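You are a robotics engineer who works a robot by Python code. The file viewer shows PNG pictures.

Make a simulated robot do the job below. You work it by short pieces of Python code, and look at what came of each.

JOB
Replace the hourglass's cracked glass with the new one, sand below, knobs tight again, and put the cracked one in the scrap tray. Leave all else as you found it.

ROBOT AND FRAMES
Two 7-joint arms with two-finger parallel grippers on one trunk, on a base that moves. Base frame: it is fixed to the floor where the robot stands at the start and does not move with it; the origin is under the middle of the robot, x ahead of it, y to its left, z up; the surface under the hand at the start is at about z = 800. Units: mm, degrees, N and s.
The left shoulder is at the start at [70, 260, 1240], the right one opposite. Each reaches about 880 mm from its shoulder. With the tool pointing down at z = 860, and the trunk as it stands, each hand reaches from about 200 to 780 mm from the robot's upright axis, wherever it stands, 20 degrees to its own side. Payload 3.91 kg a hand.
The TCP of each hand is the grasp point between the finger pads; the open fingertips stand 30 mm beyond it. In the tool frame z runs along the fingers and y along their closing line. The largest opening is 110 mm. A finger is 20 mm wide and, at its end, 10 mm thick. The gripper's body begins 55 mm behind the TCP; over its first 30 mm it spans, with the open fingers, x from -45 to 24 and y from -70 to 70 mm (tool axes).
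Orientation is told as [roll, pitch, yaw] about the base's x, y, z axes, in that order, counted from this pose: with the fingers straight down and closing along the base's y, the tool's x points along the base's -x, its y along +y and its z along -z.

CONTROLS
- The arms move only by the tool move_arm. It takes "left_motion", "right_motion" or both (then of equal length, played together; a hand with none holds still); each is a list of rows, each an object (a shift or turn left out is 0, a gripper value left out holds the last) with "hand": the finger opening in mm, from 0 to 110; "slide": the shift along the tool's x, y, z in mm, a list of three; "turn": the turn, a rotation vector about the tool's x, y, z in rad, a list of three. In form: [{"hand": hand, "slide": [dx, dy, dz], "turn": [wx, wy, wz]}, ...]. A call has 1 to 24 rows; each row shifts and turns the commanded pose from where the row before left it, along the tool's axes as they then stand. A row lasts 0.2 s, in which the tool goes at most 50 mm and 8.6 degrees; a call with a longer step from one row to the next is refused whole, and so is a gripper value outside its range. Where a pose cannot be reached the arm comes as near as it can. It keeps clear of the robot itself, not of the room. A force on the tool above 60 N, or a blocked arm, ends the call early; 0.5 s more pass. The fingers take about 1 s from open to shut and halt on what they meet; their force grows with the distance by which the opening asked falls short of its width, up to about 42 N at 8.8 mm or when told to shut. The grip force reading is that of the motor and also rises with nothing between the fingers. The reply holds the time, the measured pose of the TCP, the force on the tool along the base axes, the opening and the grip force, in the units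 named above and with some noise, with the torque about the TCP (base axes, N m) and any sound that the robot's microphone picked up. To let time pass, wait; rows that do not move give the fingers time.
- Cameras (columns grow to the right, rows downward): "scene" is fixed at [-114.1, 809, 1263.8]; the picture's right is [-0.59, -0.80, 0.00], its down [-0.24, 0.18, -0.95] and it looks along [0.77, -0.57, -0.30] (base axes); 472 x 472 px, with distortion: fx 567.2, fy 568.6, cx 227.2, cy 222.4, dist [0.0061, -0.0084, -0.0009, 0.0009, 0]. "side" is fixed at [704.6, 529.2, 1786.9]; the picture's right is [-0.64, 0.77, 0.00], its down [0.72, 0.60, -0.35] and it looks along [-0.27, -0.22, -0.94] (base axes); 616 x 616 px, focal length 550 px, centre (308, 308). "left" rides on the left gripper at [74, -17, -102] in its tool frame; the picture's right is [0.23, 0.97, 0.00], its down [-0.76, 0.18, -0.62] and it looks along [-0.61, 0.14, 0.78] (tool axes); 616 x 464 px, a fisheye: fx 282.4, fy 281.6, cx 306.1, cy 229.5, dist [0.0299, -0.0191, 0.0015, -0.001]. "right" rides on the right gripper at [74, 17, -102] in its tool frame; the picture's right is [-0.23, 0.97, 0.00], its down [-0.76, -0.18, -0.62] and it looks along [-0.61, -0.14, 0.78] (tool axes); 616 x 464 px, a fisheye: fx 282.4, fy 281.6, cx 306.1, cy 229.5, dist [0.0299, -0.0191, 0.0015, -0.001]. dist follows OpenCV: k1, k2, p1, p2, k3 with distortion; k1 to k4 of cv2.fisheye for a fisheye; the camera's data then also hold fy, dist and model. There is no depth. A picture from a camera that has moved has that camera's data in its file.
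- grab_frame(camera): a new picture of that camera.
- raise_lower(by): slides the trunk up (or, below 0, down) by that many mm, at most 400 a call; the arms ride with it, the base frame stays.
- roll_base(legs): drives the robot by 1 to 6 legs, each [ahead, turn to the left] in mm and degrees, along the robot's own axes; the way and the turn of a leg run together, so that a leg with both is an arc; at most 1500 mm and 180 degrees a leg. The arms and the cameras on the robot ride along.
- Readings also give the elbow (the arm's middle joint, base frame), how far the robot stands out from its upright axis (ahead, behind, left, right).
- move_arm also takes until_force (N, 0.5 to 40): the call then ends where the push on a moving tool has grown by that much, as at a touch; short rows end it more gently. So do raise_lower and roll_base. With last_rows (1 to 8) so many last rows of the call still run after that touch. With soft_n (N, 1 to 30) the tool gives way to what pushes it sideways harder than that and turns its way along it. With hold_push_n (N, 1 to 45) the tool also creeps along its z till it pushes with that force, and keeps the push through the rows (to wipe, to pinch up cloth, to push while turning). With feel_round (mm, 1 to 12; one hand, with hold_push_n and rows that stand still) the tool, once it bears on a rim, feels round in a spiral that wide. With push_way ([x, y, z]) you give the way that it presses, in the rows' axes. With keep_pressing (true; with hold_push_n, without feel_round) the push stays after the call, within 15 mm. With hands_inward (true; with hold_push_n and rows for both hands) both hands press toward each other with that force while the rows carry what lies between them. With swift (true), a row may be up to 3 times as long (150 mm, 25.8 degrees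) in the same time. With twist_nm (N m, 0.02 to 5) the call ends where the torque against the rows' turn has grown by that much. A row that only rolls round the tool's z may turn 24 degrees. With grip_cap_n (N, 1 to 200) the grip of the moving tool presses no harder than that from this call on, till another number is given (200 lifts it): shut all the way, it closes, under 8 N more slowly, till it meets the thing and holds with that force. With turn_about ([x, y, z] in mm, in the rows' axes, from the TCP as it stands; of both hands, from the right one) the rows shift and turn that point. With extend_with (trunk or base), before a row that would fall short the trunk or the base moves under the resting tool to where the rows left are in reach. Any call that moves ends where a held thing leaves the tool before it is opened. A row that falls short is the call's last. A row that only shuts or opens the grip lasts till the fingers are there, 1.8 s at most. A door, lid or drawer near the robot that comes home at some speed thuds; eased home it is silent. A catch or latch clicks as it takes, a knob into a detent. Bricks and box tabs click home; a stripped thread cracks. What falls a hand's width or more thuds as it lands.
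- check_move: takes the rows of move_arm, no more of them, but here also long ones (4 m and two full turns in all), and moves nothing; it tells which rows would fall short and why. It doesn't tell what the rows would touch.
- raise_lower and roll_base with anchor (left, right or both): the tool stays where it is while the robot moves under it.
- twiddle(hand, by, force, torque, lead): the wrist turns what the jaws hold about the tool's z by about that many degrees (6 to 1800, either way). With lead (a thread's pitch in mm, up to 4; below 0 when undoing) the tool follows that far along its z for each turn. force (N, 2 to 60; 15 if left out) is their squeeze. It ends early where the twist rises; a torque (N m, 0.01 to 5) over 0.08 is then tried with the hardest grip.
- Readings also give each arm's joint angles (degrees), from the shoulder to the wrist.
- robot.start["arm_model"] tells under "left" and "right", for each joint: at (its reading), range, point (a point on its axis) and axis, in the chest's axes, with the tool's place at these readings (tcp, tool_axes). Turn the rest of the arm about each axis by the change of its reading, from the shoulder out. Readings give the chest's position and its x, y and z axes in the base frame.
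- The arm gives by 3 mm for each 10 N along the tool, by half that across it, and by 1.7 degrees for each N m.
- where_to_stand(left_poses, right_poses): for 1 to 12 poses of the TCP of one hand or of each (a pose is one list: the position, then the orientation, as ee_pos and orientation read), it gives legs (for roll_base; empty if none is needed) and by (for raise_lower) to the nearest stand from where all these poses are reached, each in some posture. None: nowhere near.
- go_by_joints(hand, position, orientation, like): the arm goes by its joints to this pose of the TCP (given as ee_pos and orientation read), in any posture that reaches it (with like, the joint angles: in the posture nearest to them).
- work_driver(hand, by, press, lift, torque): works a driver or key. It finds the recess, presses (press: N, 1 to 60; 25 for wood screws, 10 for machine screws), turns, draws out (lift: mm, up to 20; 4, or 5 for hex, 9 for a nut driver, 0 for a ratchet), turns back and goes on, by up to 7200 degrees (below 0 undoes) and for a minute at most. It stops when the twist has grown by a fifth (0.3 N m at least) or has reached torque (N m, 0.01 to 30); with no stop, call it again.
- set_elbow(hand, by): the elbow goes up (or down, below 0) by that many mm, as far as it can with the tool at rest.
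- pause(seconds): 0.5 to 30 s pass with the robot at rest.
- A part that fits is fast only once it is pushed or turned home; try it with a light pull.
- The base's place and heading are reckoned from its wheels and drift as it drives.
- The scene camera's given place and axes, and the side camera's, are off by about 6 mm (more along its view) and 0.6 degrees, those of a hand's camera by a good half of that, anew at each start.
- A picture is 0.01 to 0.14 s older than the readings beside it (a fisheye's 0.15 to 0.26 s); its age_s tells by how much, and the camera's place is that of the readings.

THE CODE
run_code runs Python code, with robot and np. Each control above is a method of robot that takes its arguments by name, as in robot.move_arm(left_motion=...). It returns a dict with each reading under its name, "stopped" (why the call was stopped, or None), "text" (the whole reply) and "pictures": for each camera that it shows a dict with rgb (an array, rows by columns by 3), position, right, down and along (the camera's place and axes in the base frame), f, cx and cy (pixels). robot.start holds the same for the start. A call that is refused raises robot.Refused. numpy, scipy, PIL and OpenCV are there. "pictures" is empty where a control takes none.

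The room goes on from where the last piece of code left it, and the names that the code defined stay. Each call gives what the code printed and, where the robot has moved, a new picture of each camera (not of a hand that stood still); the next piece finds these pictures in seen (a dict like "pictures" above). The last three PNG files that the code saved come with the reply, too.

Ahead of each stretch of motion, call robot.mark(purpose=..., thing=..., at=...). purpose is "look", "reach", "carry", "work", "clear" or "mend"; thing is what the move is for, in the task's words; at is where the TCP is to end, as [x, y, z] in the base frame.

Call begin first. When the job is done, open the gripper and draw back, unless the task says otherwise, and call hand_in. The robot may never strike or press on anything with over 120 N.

Request:
begin()

```text
The code runs in /workdir/runs/start0.
time: 0.0
left_ee_pos: [410.5, 477.7, 1195.4]
left_orientation: [0.1, 0.0, 0.0]
left_ft_force: [-0.9, 0.1, 0.9]
left_wrist_torque: [0.0, -0.03, 0.0]
left_width: 110.2
left_gripper_force: 0.1
left_joint angles: [-14.2, 134.7, 15.3, 111.2, -67.8, 38.0, 130.9]
left_elbow: [166.2, 524.3, 1496.3]
right_ee_pos: [456.1, 34.3, 1194.3]
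right_orientation: [-0.1, 0.0, 0.0]
right_ft_force: [-0.4, -0.6, 0.1]
right_wrist_torque: [-0.02, 0.0, -0.02]
right_width: 110.0
right_gripper_force: 0.0
right_joint angles: [132.4, -5.1, -106.7, 90.5, -68.2, 42.0, -172.4]
right_elbow: [352.5, -197.6, 1485.6]
trunk travel left (down, up): [-750.0, 190.0]
robot x, y, heading: [1.3, -0.5, -0.1]
stands out: [503.0, 284.0, 606.0, 323.0]
chest position: [0.4, -0.1, 1239.8]
chest axes: [[1.0, 0.0, -0.0001], [0.0, 1.0, -0.0002], [0.0001, 0.0002, 1.0]]
at 0 s; pictures: scene, right, left, side
```

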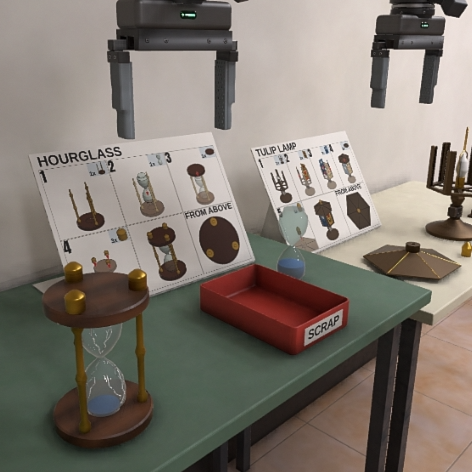

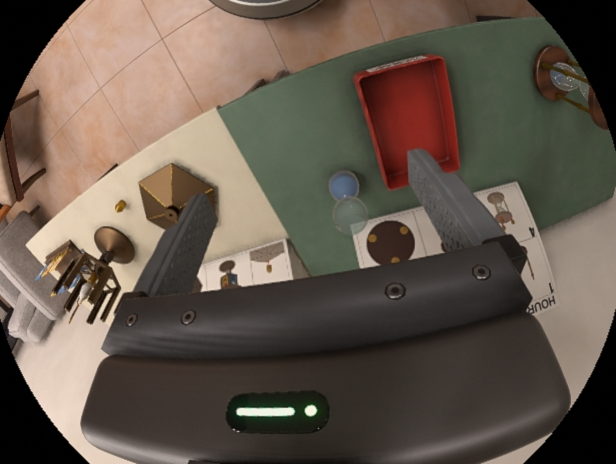

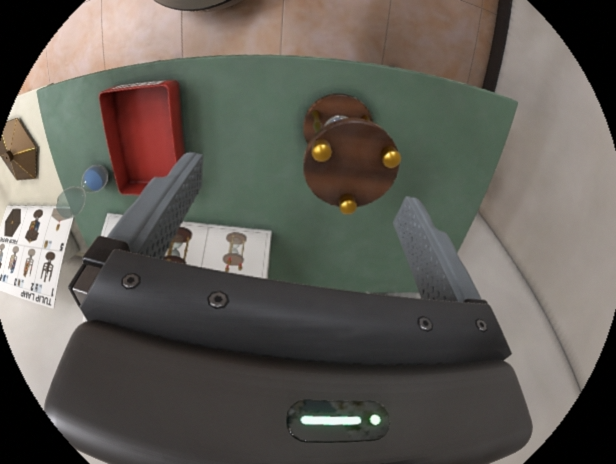

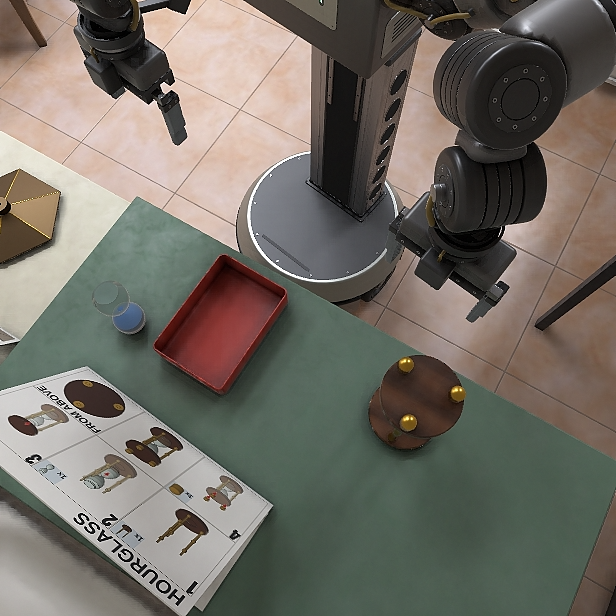

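```python
import cv2, numpy as np
from PIL import Image
print(robot.start.keys())
P=robot.start['pictures']
for k,v in P.items():
    print(k,{a:(b if a!='rgb' else b.shape) for a,b in v.items()})
def crop(p,box,s,name):
    im=Image.fromarray(p['rgb'] if isinstance(p,dict) else p).crop(box)
    im=im.resize((im.width*s,im.height*s),Image.LANCZOS); im.save(name)
crop(P['scene'],(20,120,270,310),5,'a.png')
crop(P['scene'],(20,240,190,460),5,'b.png')
crop(P['side'],(0,350,290,616),4,'c.png')
print(robot.start['arm_model'])
```

```text
dict_keys(['stopped', 'text', 'time', 'left_ee_pos', 'left_orientation', 'left_ft_force', 'left_wrist_torque', 'left_width', 'left_gripper_force', 'left_joint angles', 'left_elbow', 'right_ee_pos', 'right_orientation', 'right_ft_force', 'right_wrist_torque', 'right_width', 'right_gripper_force', 'right_joint angles', 'right_elbow', 'trunk travel left (down, up)', 'robot x, y, heading', 'stands out', 'chest position', 'chest axes', 'pictures', 'arm_model'])
scene {'position': array([-114.1,  809. , 1263.8]), 'right': array([-0.5937, -0.8047,  0.    ]), 'down': array([-0.245 ,  0.1808, -0.9525]), 'along': array([ 0.7665, -0.5655, -0.3045]), 'f': 567.2, 'cx': 227.2, 'cy': 222.4, 'fy': 568.6, 'dist': array([ 0.0061, -0.0084, -0.0009,  0.0009,  0.    ]), 'model': 'radial', 'age_s': 0.046, 'rgb': (472, 472, 3)}
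right {'position': array([ 380.6,   51.1, 1296.2]), 'right': array([ 2.280e-01,  9.737e-01, -4.000e-04]), 'down': array([ 0.7619, -0.1781,  0.6226]), 'along': array([ 0.6062, -0.1423, -0.7825]), 'f': 282.4, 'cx': 306.1, 'cy': 229.5, 'fy': 281.6, 'dist': array([ 0.0299, -0.0191,  0.0015, -0.001 ]), 'model': 'fisheye', 'age_s': 0.195, 'rgb': (464, 616, 3)}
left {'position': array([ 337.4,  461.4, 1298.2]), 'right': array([-2.267e-01,  9.740e-01, -1.000e-04]), 'down': array([0.7615, 0.1774, 0.6234]), 'along': array([ 0.6072,  0.1413, -0.7819]), 'f': 282.4, 'cx': 306.1, 'cy': 229.5, 'fy': 281.6, 'dist': array([ 0.0299, -0.0191,  0.0015, -0.001 ]), 'model': 'fisheye', 'age_s': 0.222, 'rgb': (464, 616, 3)}
side {'position': array([ 704.6,  529.2, 1786.9]), 'right': array([-0.6388,  0.7694,  0.    ]), 'down': array([ 0.7217,  0.5992, -0.3465]), 'along': array([-0.2666, -0.2213, -0.9381]), 'f': 550.3, 'cx': 308.0, 'cy': 308.0, 'age_s': 0.053, 'rgb': (616, 616, 3)}
{'left': {'at': [-14.19, 134.7, 15.32, 111.2, -67.82, 38.04, 130.88], 'range': [[-66.0, 170.0], [-23.0, 147.0], [-147.0, 147.0], [2.0, 144.0], [-84.0, 84.0], [-115.0, 115.0], [-172.0, 172.0]], 'point': [[69.8, 187.5, 0.1], [69.8, 259.9, 0.1], [89.4, 340.5, 77.6], [165.5, 523.0, 256.6], [379.2, 441.6, 206.7], [410.5, 477.7, 145.7], [410.5, 477.7, 90.7]], 'axis': [[0.0, -1.0, -0.0002], [0.9695, 0.0001, -0.245], [-0.1723, -0.7106, -0.6822], [0.0882, 0.6786, -0.7292], [-0.5155, -0.5953, -0.6164], [-0.756, 0.6546, 0.0001], [-0.0001, -0.0002, 1.0]], 'slides': [False, False, False, False, False, False, False], 'tcp': [410.5, 477.8, -44.3], 'tool_axes': [[-1.0, 0.0001, -0.0001], [0.0001, 1.0, 0.0002], [0.0001, 0.0002, -1.0]]}, 'right': {'at': [132.43, -5.1, -106.72, 90.54, -68.17, 42.02, -172.43], 'range': [[-66.0, 170.0], [-23.0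, 147.0], [-147.0, 147.0], [2.0, 144.0], [-84.0, 84.0], [-115.0, 115.0], [-172.0, 172.0]], 'point': [[69.8, -188.1, 0.0], [69.8, -260.4, 0.0], [153.3, -250.4, 76.3], [352.1, -197.3, 246.0], [403.8, 26.9, 202.7], [455.2, 33.8, 145.1], [455.2, 33.8, 90.1]], 'axis': [[0.0, -1.0, -0.0002], [0.6747, 0.0002, -0.7381], [0.7351, 0.0888, 0.6721], [-0.6651, 0.2864, 0.6897], [0.7363, 0.0977, 0.6695], [-0.1318, 0.9913, 0.0003], [0.0001, 0.0003, -1.0]], 'slides': [False, False, False, False, False, False, False], 'tcp': [455.2, 33.9, -44.9], 'tool_axes': [[-1.0, -0.0001, -0.0001], [-0.0001, 1.0, 0.0003], [0.0001, 0.0003, -1.0]]}}
at 0 s; pictures: a.png, b.png, c.png
```

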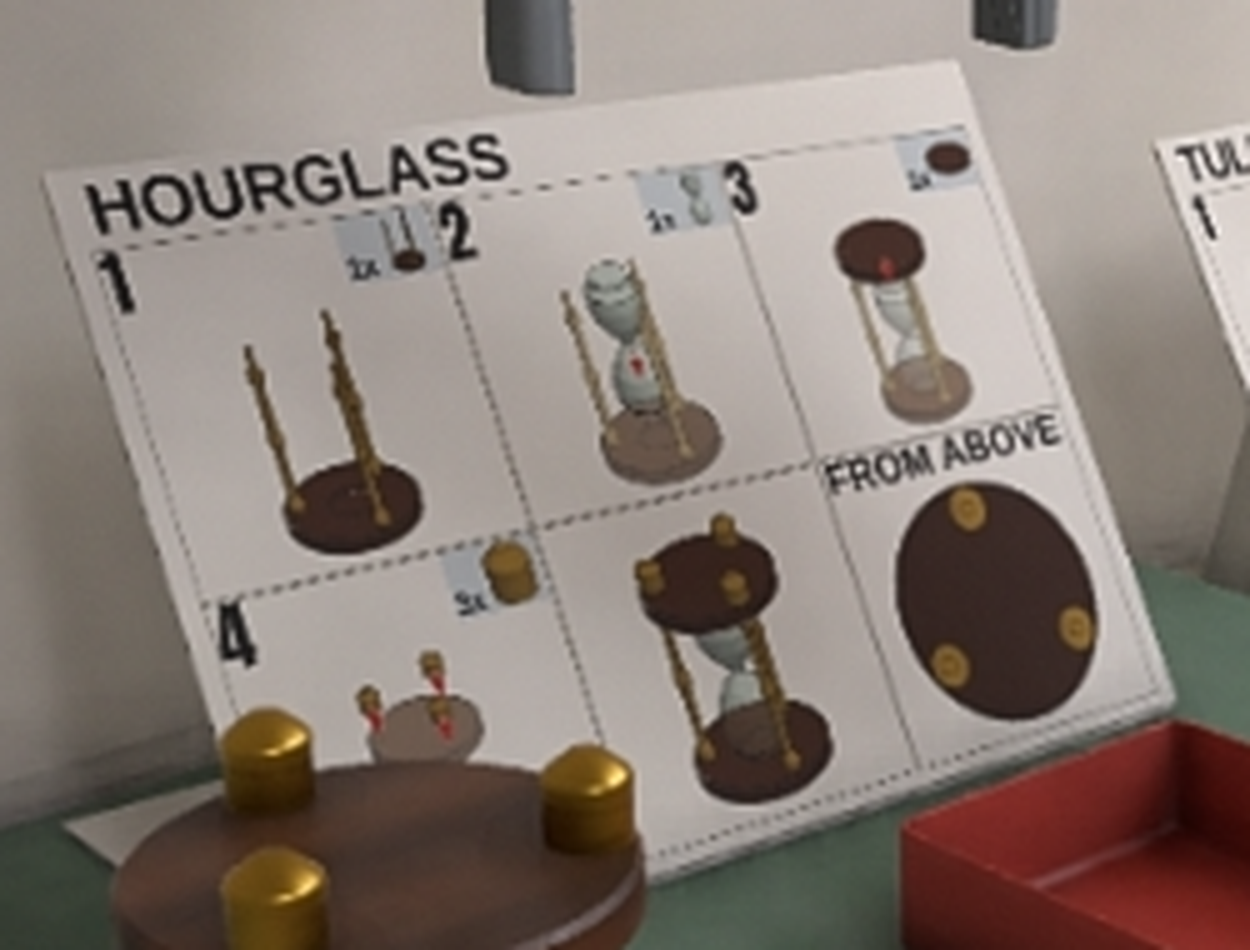

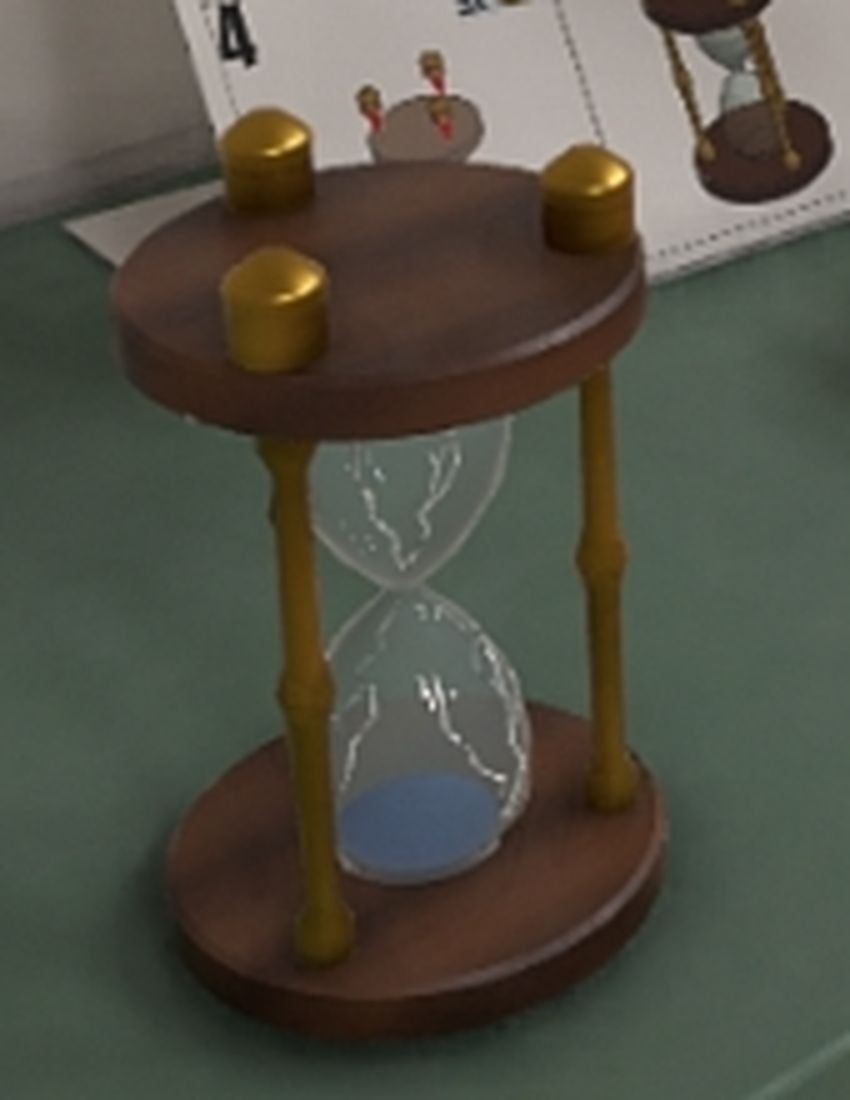

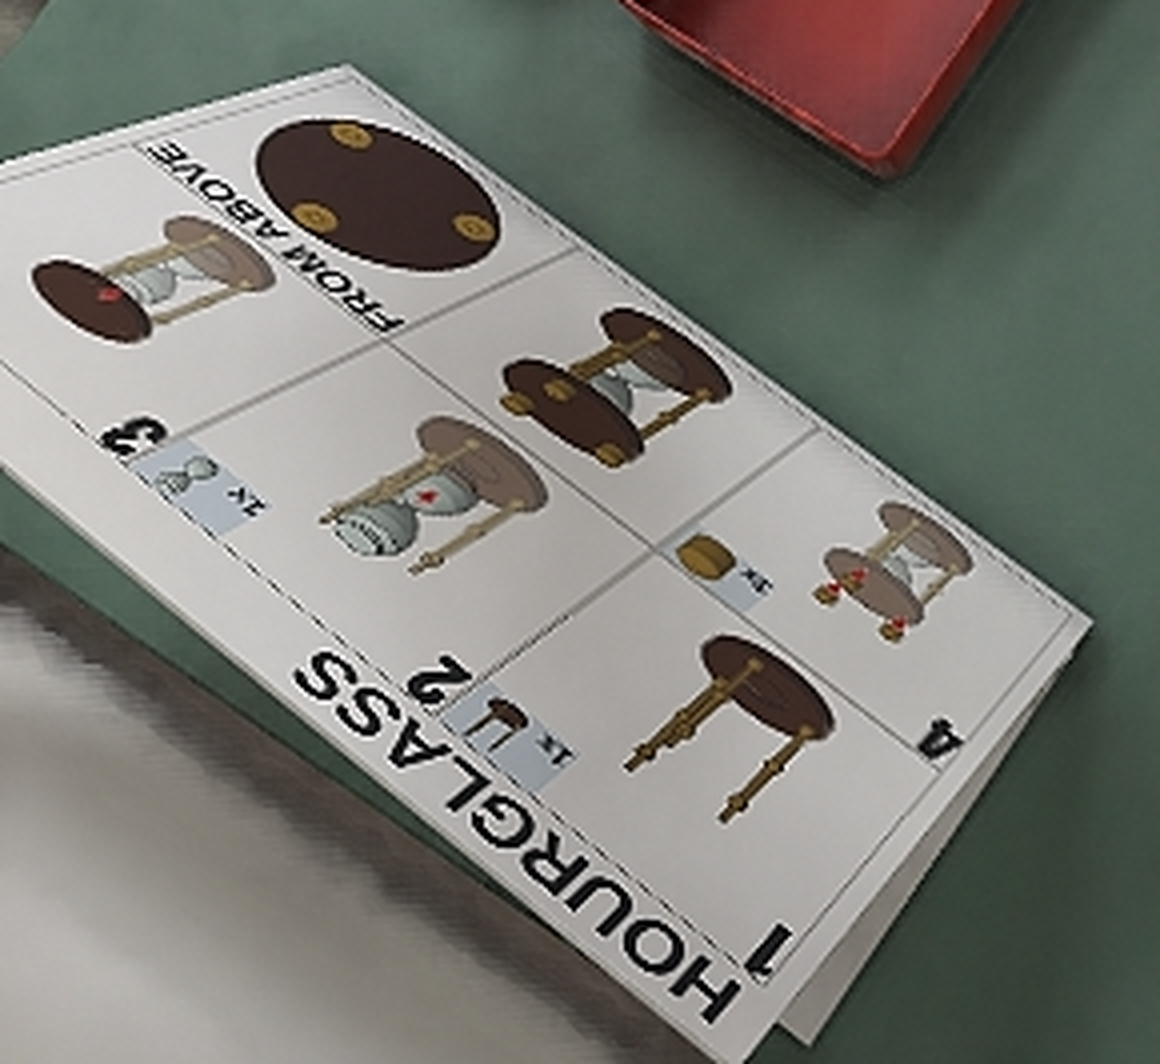

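```python
crop(P['side'],(350,335,490,470),7,'a.png')
crop(P['left'],(285,80,425,225),7,'b.png')
crop(P['scene'],(255,190,335,300),8,'c.png')
```

```text
at 0 s; pictures: a.png, b.png, c.png
```

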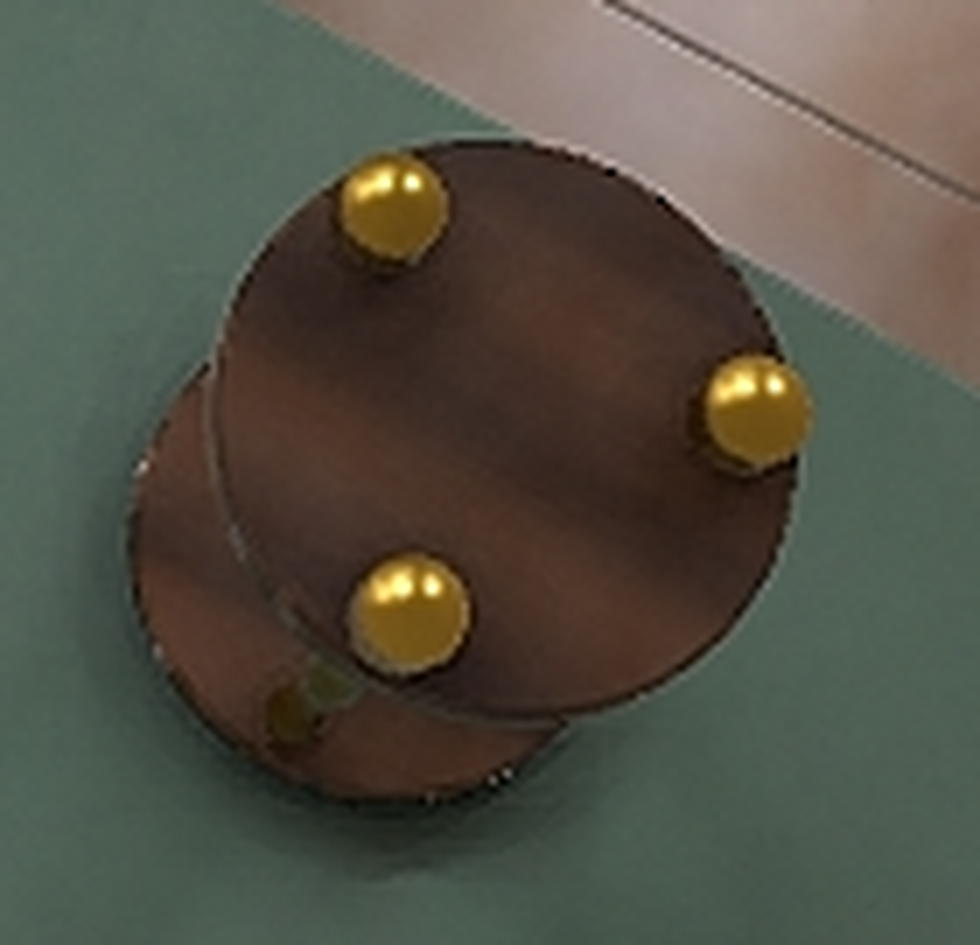

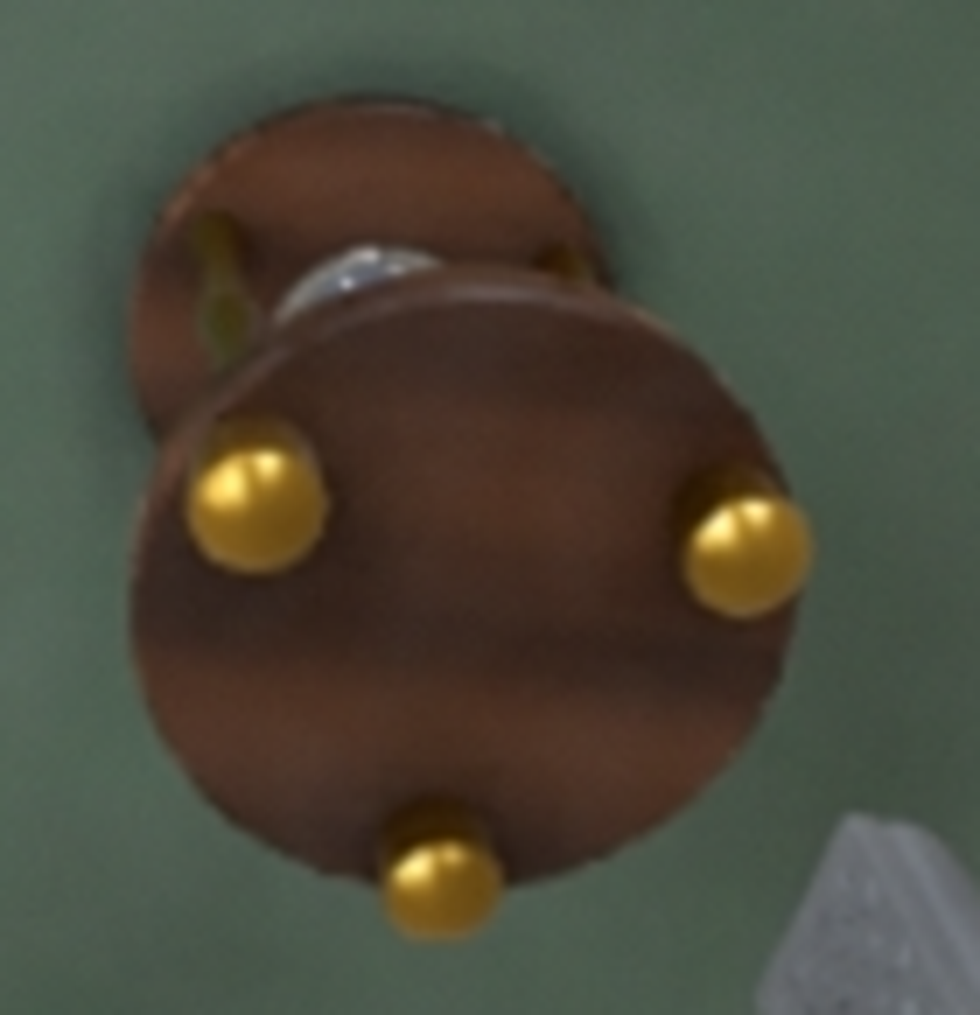

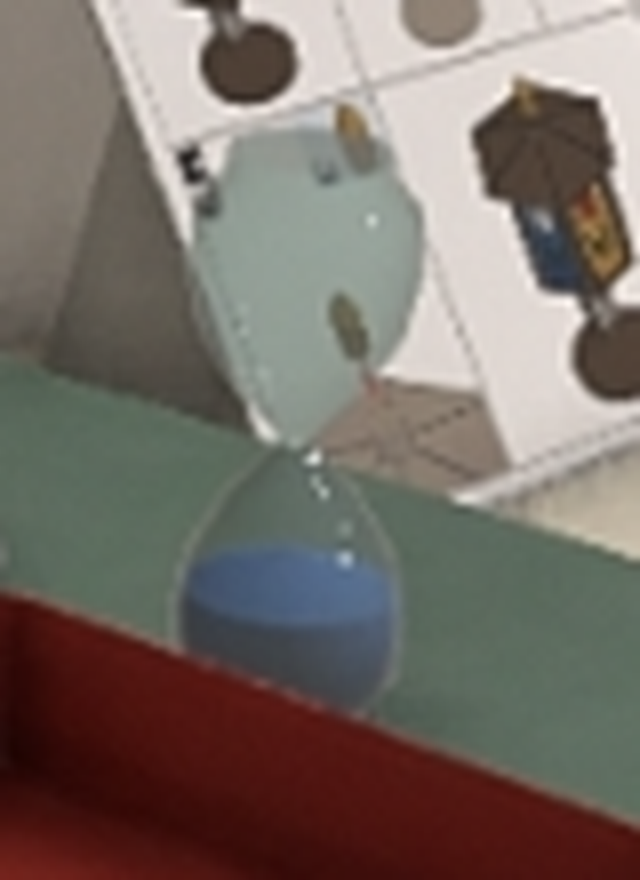

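```python
crop(P['side'],(70,240,300,410),5,'a.png')
crop(P['right'],(310,150,400,250),9,'b.png')
crop(P['left'],(40,150,130,235),9,'c.png')
```

```text
at 0 s; pictures: a.png, b.png, c.png
```

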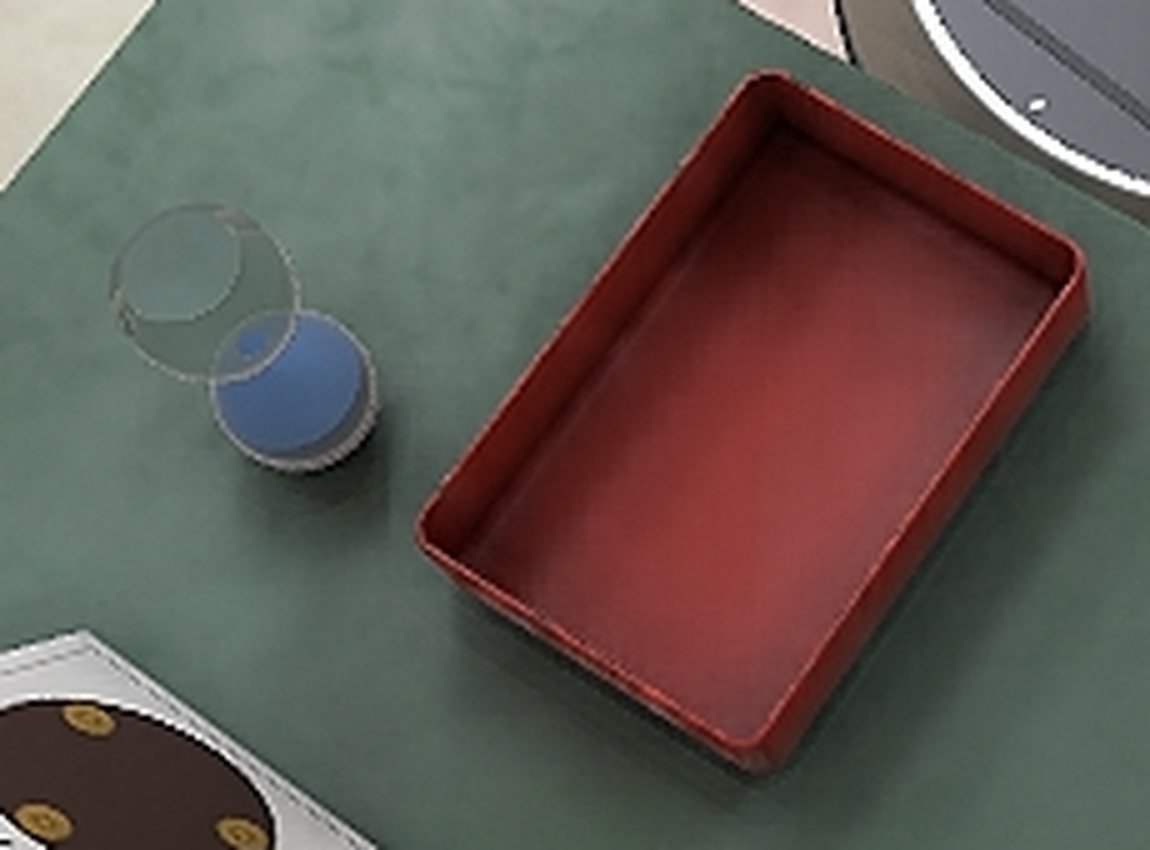

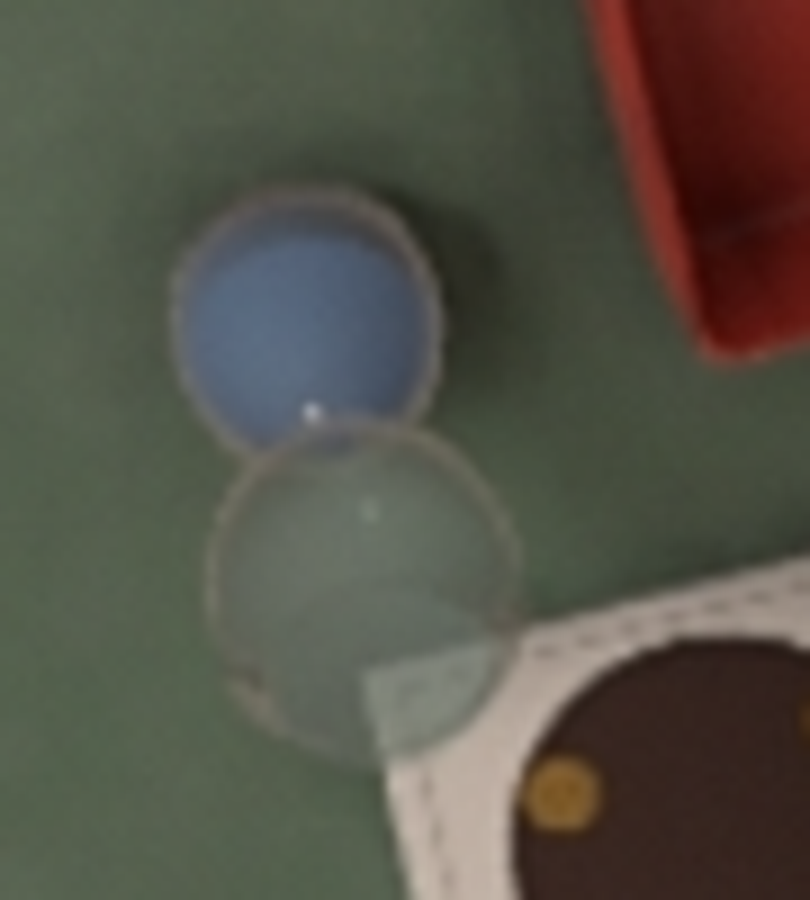

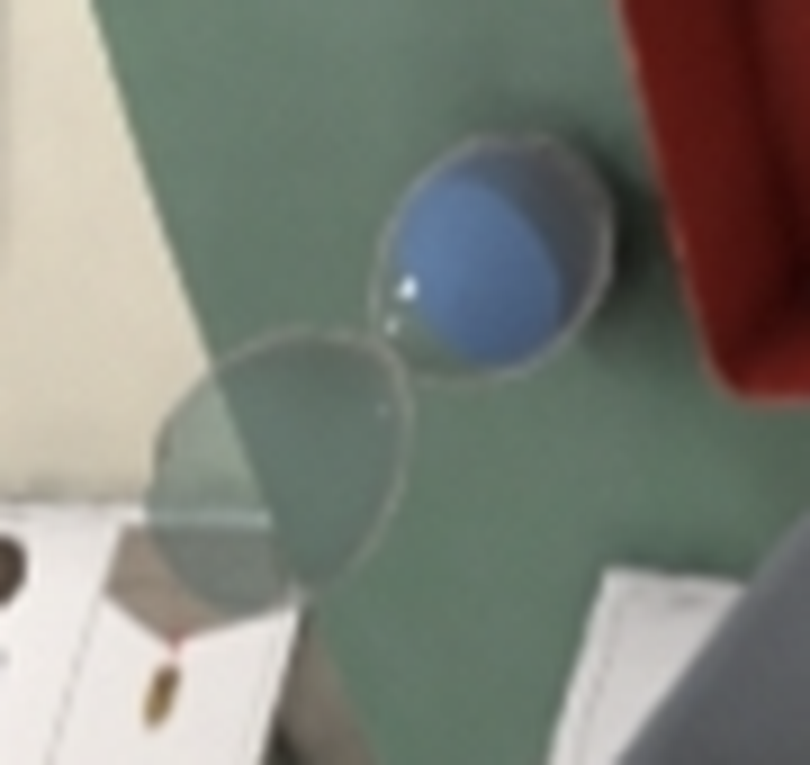

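```python
from scipy.spatial.transform import Rotation as Rot
from scipy.optimize import least_squares
def Rcam(p):
    R=np.array([p['right'],p['down'],p['along']]);u,s,vt=np.linalg.svd(R);return u@vt
def proj(p,X):
    X=np.atleast_2d(np.array(X,float)); Y=(X-p['position'])@Rcam(p).T
    fx=p['f'];fy=p.get('fy',fx);m=p.get('model')
    x=Y[:,0]/Y[:,2];y=Y[:,1]/Y[:,2]
    if m=='fisheye':
        rr=np.hypot(Y[:,0],Y[:,1])+1e-12;t=np.arctan2(rr,Y[:,2]);k=p['dist']
        td=t*(1+k[0]*t**2+k[1]*t**4+k[2]*t**6+k[3]*t**8);x=Y[:,0]/rr*td;y=Y[:,1]/rr*td
    elif m=='radial':
        k1,k2,p1,p2,k3=p['dist'];r2=x*x+y*y;c=1+k1*r2+k2*r2**2+k3*r2**3
        x,y=x*c+2*p1*x*y+p2*(r2+2*x*x),y*c+p1*(r2+2*y*y)+2*p2*x*y
    return np.c_[fx*x+p['cx'],fy*y+p['cy']]
def ray(p,uv):
    fx=p['f'];fy=p.get('fy',fx);m=p.get('model')
    x=(uv[0]-p['cx'])/fx;y=(uv[1]-p['cy'])/fy
    if m=='fisheye':
        td=np.hypot(x,y);t=td;k=p['dist']
        for i in range(30): t=td/(1+k[0]*t**2+k[1]*t**4+k[2]*t**6+k[3]*t**8)
        d=np.array([x/td*np.sin(t),y/td*np.sin(t),np.cos(t)])
    elif m=='radial':
        q=cv2.undistortPoints(np.array([[[uv[0],uv[1]]]],float),np.array([[fx,0,p['cx']],[0,fy,p['cy']],[0,0,1]]),p['dist'])[0,0]
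        d=np.array([q[0],q[1],1])
    else: d=np.array([x,y,1])
    d=Rcam(p).T@d
    return d/np.linalg.norm(d)
def onz(p,uv,z):
    d=ray(p,uv);return p['position']+d*(z-p['position'][2])/d[2]
def tri(obs):
    A=np.zeros((3,3));b=np.zeros(3)
    for p,uv in obs:
        d=ray(p,uv);M=np.eye(3)-np.outer(d,d);A+=M;b+=M@p['position']
    X=np.linalg.solve(A,b)
    return X,[np.round(proj(p,X)[0]-uv,1) for p,uv in obs]
def cp(box,s,xy): return np.array([box[0]+xy[0]/s-0.5,box[1]+xy[1]/s-0.5])
np.set_printoptions(precision=2,suppress=True,linewidth=150)
sc=lambda xy:cp((20,240),5,xy); sd=lambda xy:cp((350,335),7,xy); lf=lambda xy:cp((285,80),7,xy)
KO={'A(front)':((268,148),(410,612),(442,888)),'B(right)':((588,182),(394,207),(257,507)),'C(left)':((275,287),(757,410),(748,556))}
for k,(a,b,c) in KO.items():
    print(k,tri([(P['scene'],sc(a)),(P['side'],sd(b)),(P['left'],lf(c))]))
    print('   ',tri([(P['scene'],sc(a)),(P['left'],lf(c))]),tri([(P['scene'],sc(a)),(P['side'],sd(b))]),tri([(P['side'],sd(b)),(P['left'],lf(c))]))
print('new top',tri([(P['scene'],cp((255,190),8,(308,150))),(P['side'],cp((70,240),5,(180,265))),(P['right'],cp((310,150),9,(372,675)))]))
print('new sand top',tri([(P['scene'],cp((255,190),8,(290,585))),(P['side'],cp((70,240),5,(288,383))),(P['right'],cp((310,150),9,(308,345))),(P['left'],cp((40,150),9,(478,270)))]))
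print('new waist',tri([(P['scene'],cp((255,190),8,(292,445))),(P['left'],cp((40,150),9,(390,355)))]))
for n,a,b in [('tray',(253,264),(222+0,255)),]:pass
for xy in [(765,68),(1088,252),(755,755),(412,530)]:
    print(onz(P['side'],cp((70,240),5,xy),845))
```

```text
A(front) (array([524.89, 566.05, 992.43]), [array([ 7.2, -0.3]), array([0.3, 3.6]), array([3.7, 0.9])])
    (array([532.48, 567.58, 987.01]), [array([4.1, 2.1]), array([2.4, 3.4])]) (array([523.63, 568.85, 994.18]), [array([ 5.4, -0.8]), array([2.6, 4. ])]) (array([522.27, 561.22, 995.68]), [array([-1. , -0.4]), array([ 1.1, -0. ])])
B(right) (array([458.53, 512.45, 993.22]), [array([ 6.7, -0.9]), array([-0.2,  3. ]), array([4.1, 1.1])])
    (array([464.05, 512.83, 988.45]), [array([4.5, 1.4]), array([3. , 3.7])]) (array([457.62, 515.44, 994.58]), [array([ 4.8, -1.1]), array([1.9, 3.6])]) (array([456.34, 508.47, 997.31]), [array([-1.1, -0.5]), array([1.5, 0. ])])
C(left) (array([445.48, 596.79, 992.9 ]), [array([ 7.7, -0.2]), array([0.2, 3.5]), array([3.9, 1.1])])
    (array([450.78, 598.63, 988.53]), [array([4.6, 2.1]), array([2.7, 3.7])]) (array([444.18, 599.42, 994.95]), [array([ 5.8, -0.9]), array([2.6, 3.7])]) (array([443.54, 591.76, 996.58]), [array([-1.3, -0.2]), array([ 1.5, -0.1])])
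new top (array([661.66,  62.99, 949.76]), [array([5.5, 0.9]), array([-0.1,  3.1]), array([3.5, 2.7])])
new sand top (array([660.8 ,  62.8 , 838.74]), [array([ 6. , -0.5]), array([-0.4,  1.5]), array([2.4, 2.8]), array([ 2.5, -0.5])])
new waist (array([668.96,  61.15, 875.1 ]), [array([ 4.2, -1.2]), array([3.4, 1.8])])
[455.08 111.53 845.  ]
[434.15 254.51 845.  ]
[650.54 287.71 845.  ]
[669.13 138.67 845.  ]
at 0 s; pictures: none, as the robot has not moved
```

```python
S=P['side'];L=P['left'];Rr=P['right'];SC=P['scene']
print('table corner',onz(S,(137,196),800),onz(SC,(431,292),800),onz(Rr,(218,110),800))
print('table edge',onz(S,(616,462),800),onz(S,(380,333),800), onz(L,(517,102),800),onz(L,(460,250),800))
print('dark bar',onz(S,(540,326),0),onz(S,(616,265),0),onz(L,(490,88),0),onz(L,(508,0),0),onz(L,(490,88),400))
print('card',onz(S,(87,366),800),onz(S,(273,505),800),tri([(S,(185,616)),(SC,(29,154))]),onz(S,(202,611),800))
Image.fromarray(L['rgb']).resize((1232,928),Image.LANCZOS).save('a.png')
Image.fromarray(S['rgb']).resize((1232,1232),Image.LANCZOS).save('b.png')
Image.fromarray(SC['rgb']).resize((1180,1180),Image.LANCZOS).save('c.png')
```

```text
table corner [ 460.03 -133.27  800.  ] [ 462.5  -107.48  800.  ] [ 461.27 -130.46  800.  ]
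table edge [302.08 888.67 800.  ] [376.2  432.53 800.  ] [302.71 894.05 800.  ] [699.52 966.48 800.  ]
dark bar [-259.62  760.04    0.  ] [-630.25  847.91    0.  ] [ 256.07 1383.92    0.  ] [-233.54 1312.88    0.  ] [ 281.13 1099.67  400.  ]
card [771.44  56.15 800.  ] [734.71 477.41 800.  ] (array([ 882.74,  498.6 , 1074.5 ]), [array([2.6, 5.1]), array([ 3.7, -0.1])]) [926.52 494.59 800.  ]
at 0 s; pictures: a.png, b.png, c.png
```

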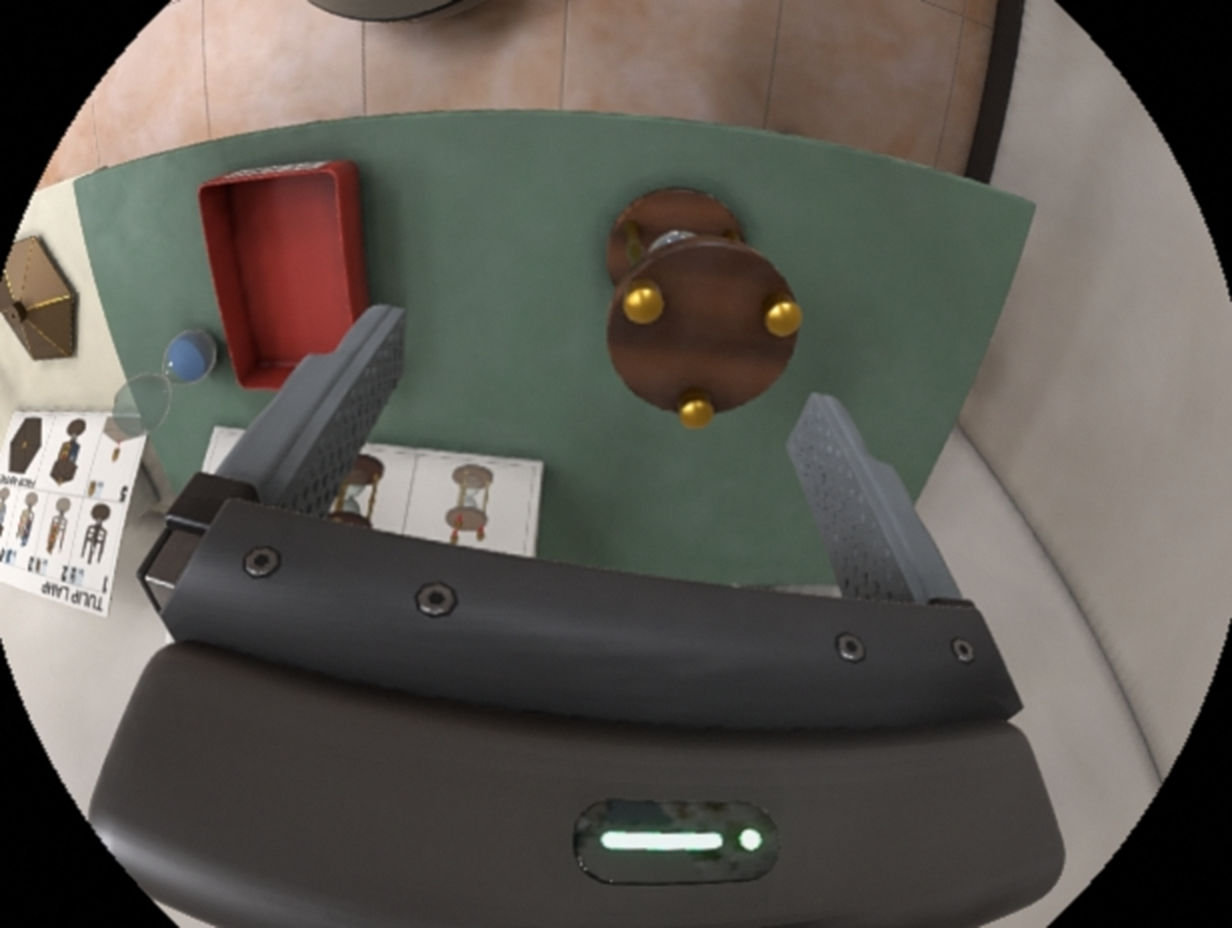

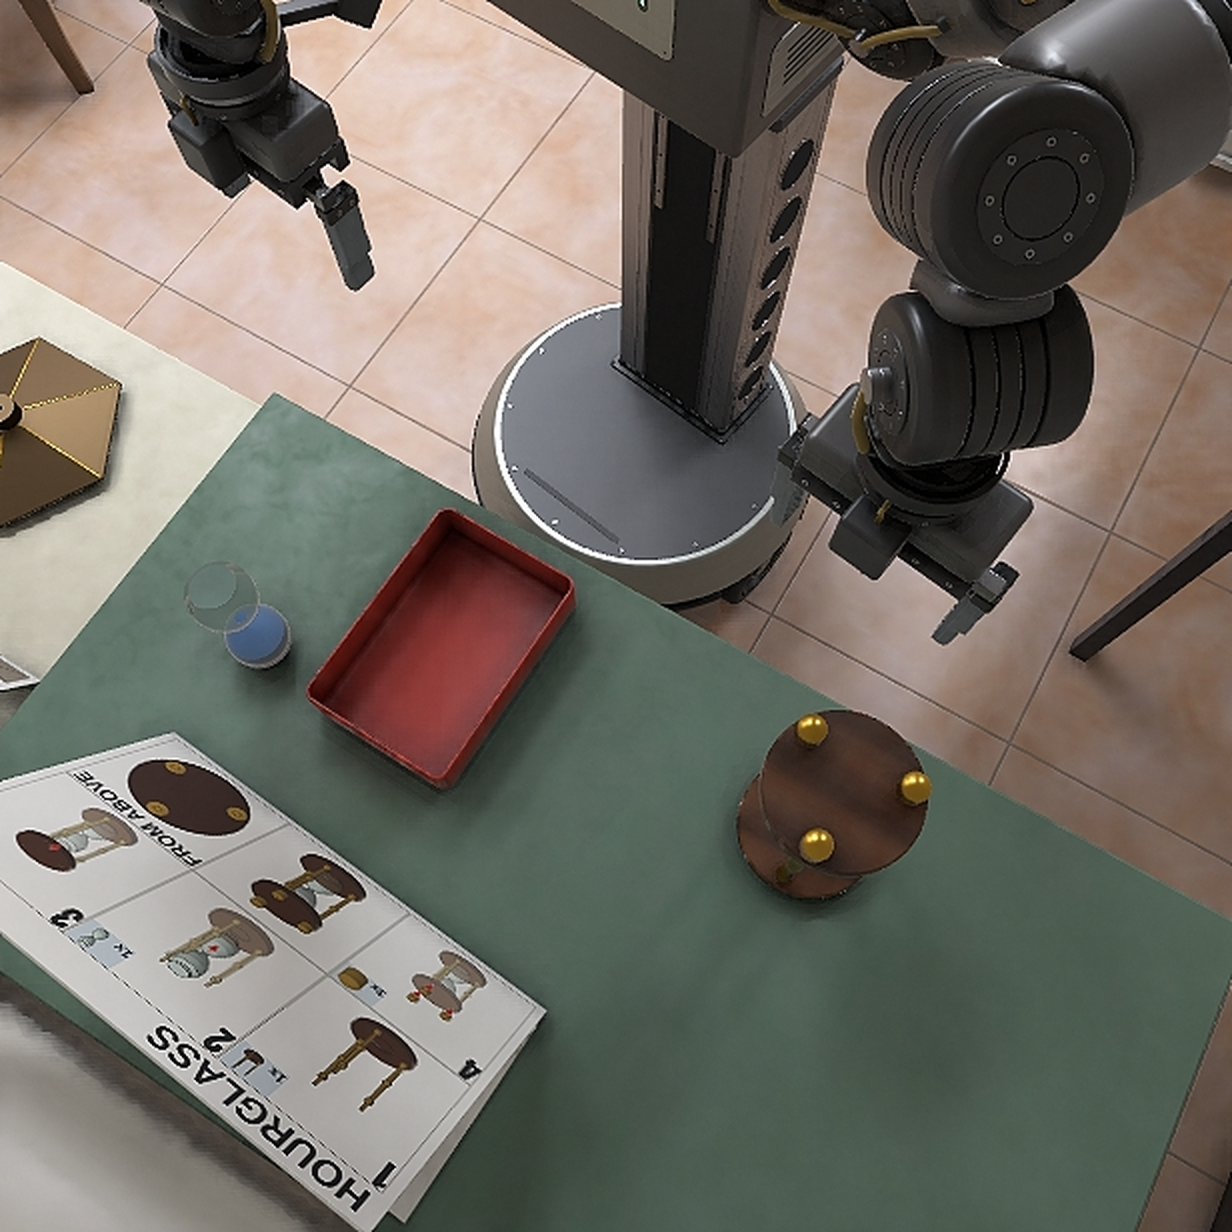

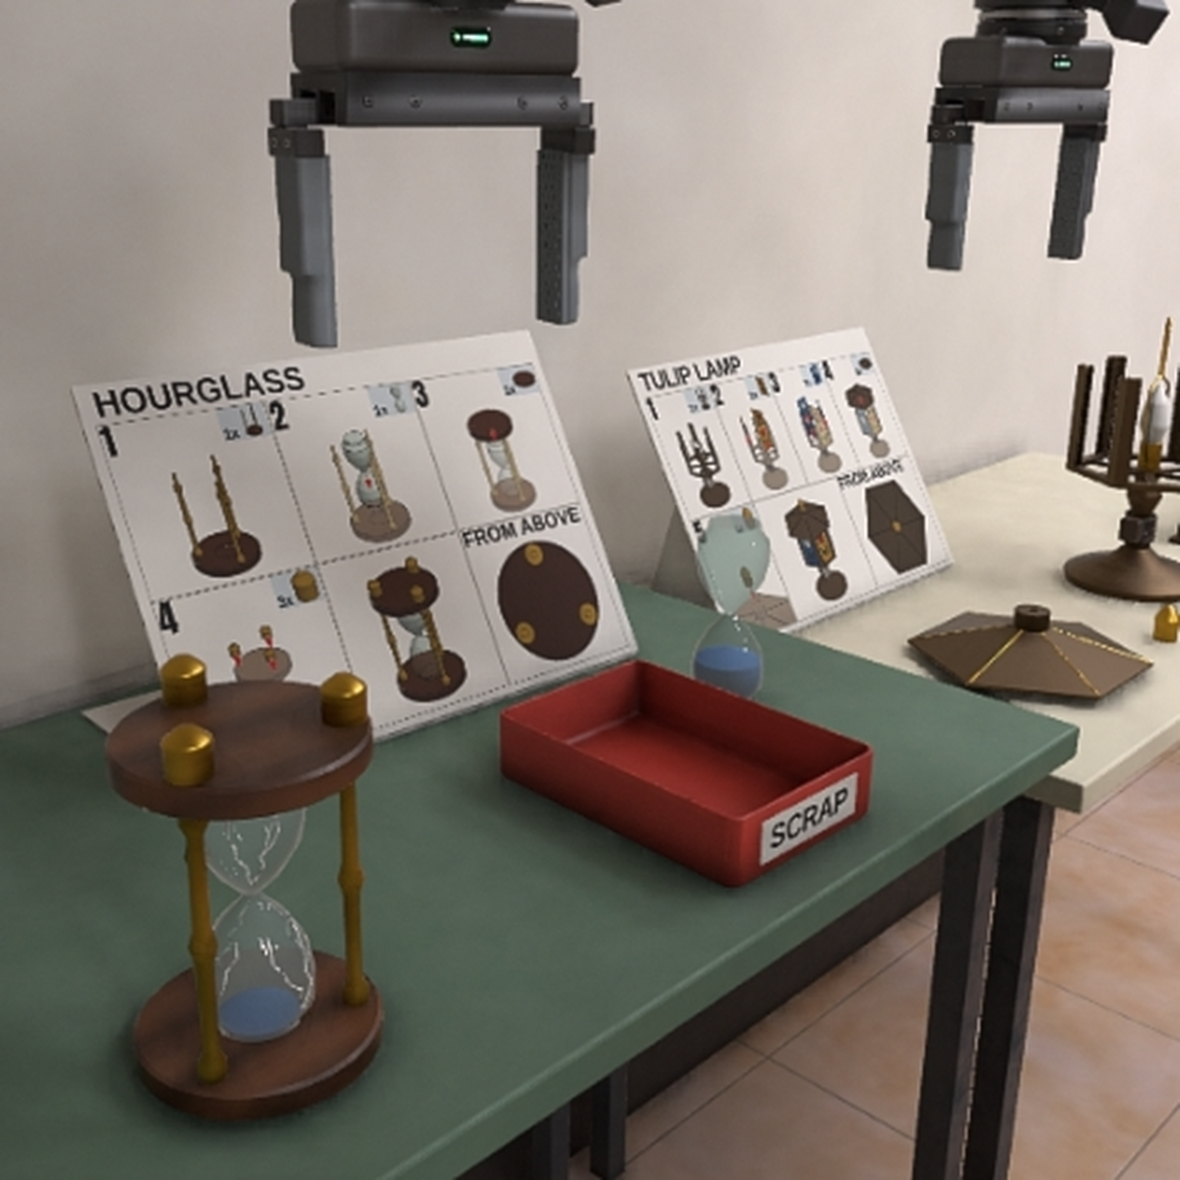

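```python
AM=robot.start['arm_model']
R0=np.diag([-1.,1,-1])
def ori2R(o): return Rot.from_euler('xyz',o,degrees=True).as_matrix()@R0
def R2ori(R): return Rot.from_matrix(R@R0.T).as_euler('xyz',degrees=True)
def fk(h,q,full=False):
    m=AM[h];R=np.eye(3);t=np.zeros(3);pts=[]
    for i in range(7):
        p=np.array(m['point'][i]);a=np.array(m['axis'][i]);a=a/np.linalg.norm(a)
        pts.append(R@p+t)
        Ri=Rot.from_rotvec(a*np.radians(q[i]-m['at'][i])).as_matrix()
        t=R@(p-Ri@p)+t;R=R@Ri
    T=R@np.array(m['tcp'])+t;Rt=R@np.array(m['tool_axes']).T
    return (T,Rt,np.array(pts)) if full else (T,Rt)
def Rz(a): return Rot.from_euler('z',a,degrees=True).as_matrix()
def ik(h,pos,R,base,q0,w=0.002):
    Rb=Rz(base[2]);c=np.array([base[0],base[1],base[3]])
    p=Rb.T@(np.array(pos)-c);Rl=Rb.T@R
    rg=np.array(AM[h]['range']);mid=rg.mean(1);half=(rg[:,1]-rg[:,0])/2
    def f(q):
        T,Rt=fk(h,q);return np.r_[T-p,300*Rot.from_matrix(Rt@Rl.T).as_rotvec(),w*200*((q-mid)/half)**3]
    s=least_squares(f,np.clip(q0,rg[:,0]+1,rg[:,1]-1),bounds=(rg[:,0],rg[:,1]),max_nfev=80)
    pts=fk(h,s.x,True)[2]@Rb.T+c
    return s.x,np.linalg.norm(s.fun[:6]),np.min(np.minimum(s.x-rg[:,0],rg[:,1]-s.x)),pts
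def Rside(az,up):
    z=np.array([np.cos(np.radians(az)),np.sin(np.radians(az)),0]);y=np.array([0,0,up*1.]);return np.c_[np.cross(y,z),y,z]
def Rdown(yaw): return ori2R([0,0,yaw])
rng=np.random.default_rng(0)
def multi(h,pos,R,base,n=8):
    rg=np.array(AM[h]['range']);out=[]
    for i in range(n):
        q0=np.array(AM[h]['at']) if i==0 else rng.uniform(rg[:,0],rg[:,1])
        q,e,m,pts=ik(h,pos,R,base,q0)
        if e<1 and not any(np.abs(q-o[0]).max()<10 for o in out): out.append((q,m,pts[3]))
    return out
import time;t=time.time()
C0=np.array([474,554,972.]);u=np.array([np.cos(np.radians(9)),np.sin(np.radians(9)),0])
for base in [(100,100,45,1240),(80,170,40,1240),(40,300,9,1240),(60,230,25,1240)]:
    print('base',base)
    for up in (1,-1):
        for o in multi('left',C0-66*u,Rside(9,up),base): print('  L up',up,o[0].round(),round(o[1]),o[2].round())
    for o in multi('right',[524,561,1012],Rdown(base[2]),base): print('  R A',o[0].round(),round(o[1]),o[2].round())
print(time.time()-t)
```

```text
base (100, 100, 45, 1240)
  L up 1 [  1.  -6.   6. 117. -47. -24. -75.] 17 [ 19. 333. 864.]
  L up 1 [  7.  22. -29. 118.  -7. -20. -65.] 26 [-76. 474. 890.]
  L up 1 [  1.   7.  -9. 117. -30. -22. -71.] 27 [-34. 389. 865.]
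  L up 1 [ 13.  29. -42. 118.   5. -20. -61.] 26 [-84. 521. 914.]
  L up -1 [  6.  21. -28. 118.  -9. -20. 115.] 26 [-74. 468. 887.]
  R A [ 93. -23. 147.   8.  84.  56. -76.] 0 [ 492.  310. 1234.]
  R A [ 104.  -20. -130.   40.  -68.   42.  154.] 3 [ 469.  314. 1303.]
base (80, 170, 40, 1240)
  L up 1 [ 13.  29. -56. 124.  26. -26. -73.] 20 [-66. 595. 908.]
  L up 1 [  2.  20. -37. 124.   8. -25. -76.] 20 [-75. 524. 879.]
  L up -1 [  3.  21. -39. 124.  10. -25. 104.] 20 [-75. 531. 881.]
  L up -1 [ 17.  31. -64. 124.  33. -26. 108.] 20 [-57. 620. 922.]
  R A [ 118.  -17. -147.   71.  -31.   43. -172.] 0 [ 472.  323. 1382.]
  R A [ 105.  -11. -117.   59.  -72.   27.  161.] 11 [ 512.  321. 1321.]
base (40, 300, 9, 1240)
  L up 1 [ -11.   19.  -54.  138.   59.  -16. -111.] 6 [ -1. 659. 878.]
  L up 1 [ -19.   12.  -41.  138.   44.  -17. -110.] 6 [-40. 613. 879.]
  L up 1 [ -26.    3.  -27.  138.   27.  -17. -109.] 6 [-69. 551. 887.]
  L up -1 [-22.   8. -35. 138.  37. -17.  71.] 6 [-55. 587. 881.]
  L up -1 [-11.  19. -54. 138.  60. -16.  69.] 6 [  0. 660. 878.]
  L up -1 [-27.   1. -25. 138.  23. -17.  72.] 6 [-73. 537. 889.]
base (60, 230, 25, 1240)
  L up 1 [-11.  17. -35. 132.  24. -25. -93.] 12 [-65. 559. 874.]
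  L up 1 [  3.  28. -59. 132.  50. -25. -93.] 12 [-23. 650. 895.]
  L up -1 [ -7.  21. -42. 133.  32. -25.  87.] 11 [-56. 590. 879.]
13.971893072128296
at 0 s; pictures: none, as the robot has not moved
```

```python
for base in [(60,180,50,1240),(70,220,45,1240),(90,150,60,1240),(70,200,55,1240),(70,200,55,1340)]:
    print('base',base)
    for o in multi('left',C0-66*u,Rside(9,1),base,4): print('  L',o[0].round(),round(o[1]),o[2].round())
    for nm,pp in [('A',[524,561,1012]),('C',[444,592,1012]),('lift',[474,554,1160]),('new',[660,60,935]),('tray',[550,200,935])]:
        for o in multi('right',pp,Rdown(base[2]),base,4): print('  R',nm,o[0].round(),round(o[1]),o[2].round())
```

```text
base (60, 180, 50, 1240)
  L [  91.  -15. -147.  110.  -76. -112.  130.] 0 [ 227.  602. 1220.]
  R A [ 107.    8. -117.   79.  -69.   22.  161.] 11 [ 559.  330. 1340.]
  R C [ 121.  -10. -143.   85.  -33.   35. -172.] 0 [ 454.  372. 1408.]
  R lift [ 126.    4. -118.   83.  -70.   39.  167.] 5 [ 507.  306. 1454.]
  R new [117.  21. 125. 125.  40.  -1. 133.] 19 [ 627.  207. 1382.]
base (70, 220, 45, 1240)
  L [ 15.  19. -63. 121.  28. -28. -80.] 23 [-59. 598. 889.]
  R C [ 118.   -8. -132.   88.  -45.   29. -172.] 0 [ 487.  378. 1398.]
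  R lift [ 139.   -3. -136.   94.  -38.   46. -172.] 0 [ 461.  301. 1509.]
  R new [-21. 111. -12. 125. -51.  -2. 126.] 19 [ 608. -114. 1350.]
  R tray [111. -12. 132. 142.  50. -14. 152.] 2 [ 519.  377. 1352.]
base (90, 150, 60, 1240)
  L [  9.   0. -31. 109. -22. -23. -76.] 23 [-47. 406. 870.]
  R A [ 109.   17. -118.   89.  -68.   19.  161.] 11 [ 602.  344. 1347.]
  R C [ 108.    7. -115.   86.  -69.   19.  168.] 4 [ 550.  386. 1344.]
  R lift [ 128.   12. -119.   92.  -69.   37.  167.] 5 [ 549.  318. 1460.]
  R new [127.  35. 122. 134.  30.  -8. 115.] 10 [ 679.  174. 1406.]
base (70, 200, 55, 1240)
  L [ 25.  16. -70. 113.  22. -26. -69.] 31 [-70. 585. 907.]
  R C [ 124.   -3. -145.   97.  -31.   28. -172.] 0 [ 479.  397. 1431.]
base (70, 200, 55, 1340)
  L [ 11.  11. -56.  98.   9.  -7. -76.] 34 [-89. 504. 973.]
  L [ -0.  -1. -33.  97. -14.  -8. -89.] 22 [-71. 413. 962.]
  L [ 34.  17. -95.  96.  41. -14. -58.] 40 [ -50.  618. 1029.]
  R A [  96.   18. -114.   88.  -68.    6.  160.] 12 [ 608.  358. 1363.]
  R lift [ 112.   17. -108.   99.  -75.   19.  172.] 0 [ 588.  347. 1470.]
  R new [  6.  99. -55. 119. -42. -13. 108.] 25 [ 641.  -97. 1375.]
  R new [-18. 103. -38. 119. -33. -12. 110.] 25 [ 654.  -70. 1397.]
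  R tray [  75.   70. -111.  136.  -67.  -29.  151.] 8 [ 691.   31. 1287.]
at 0 s; pictures: none, as the robot has not moved
```

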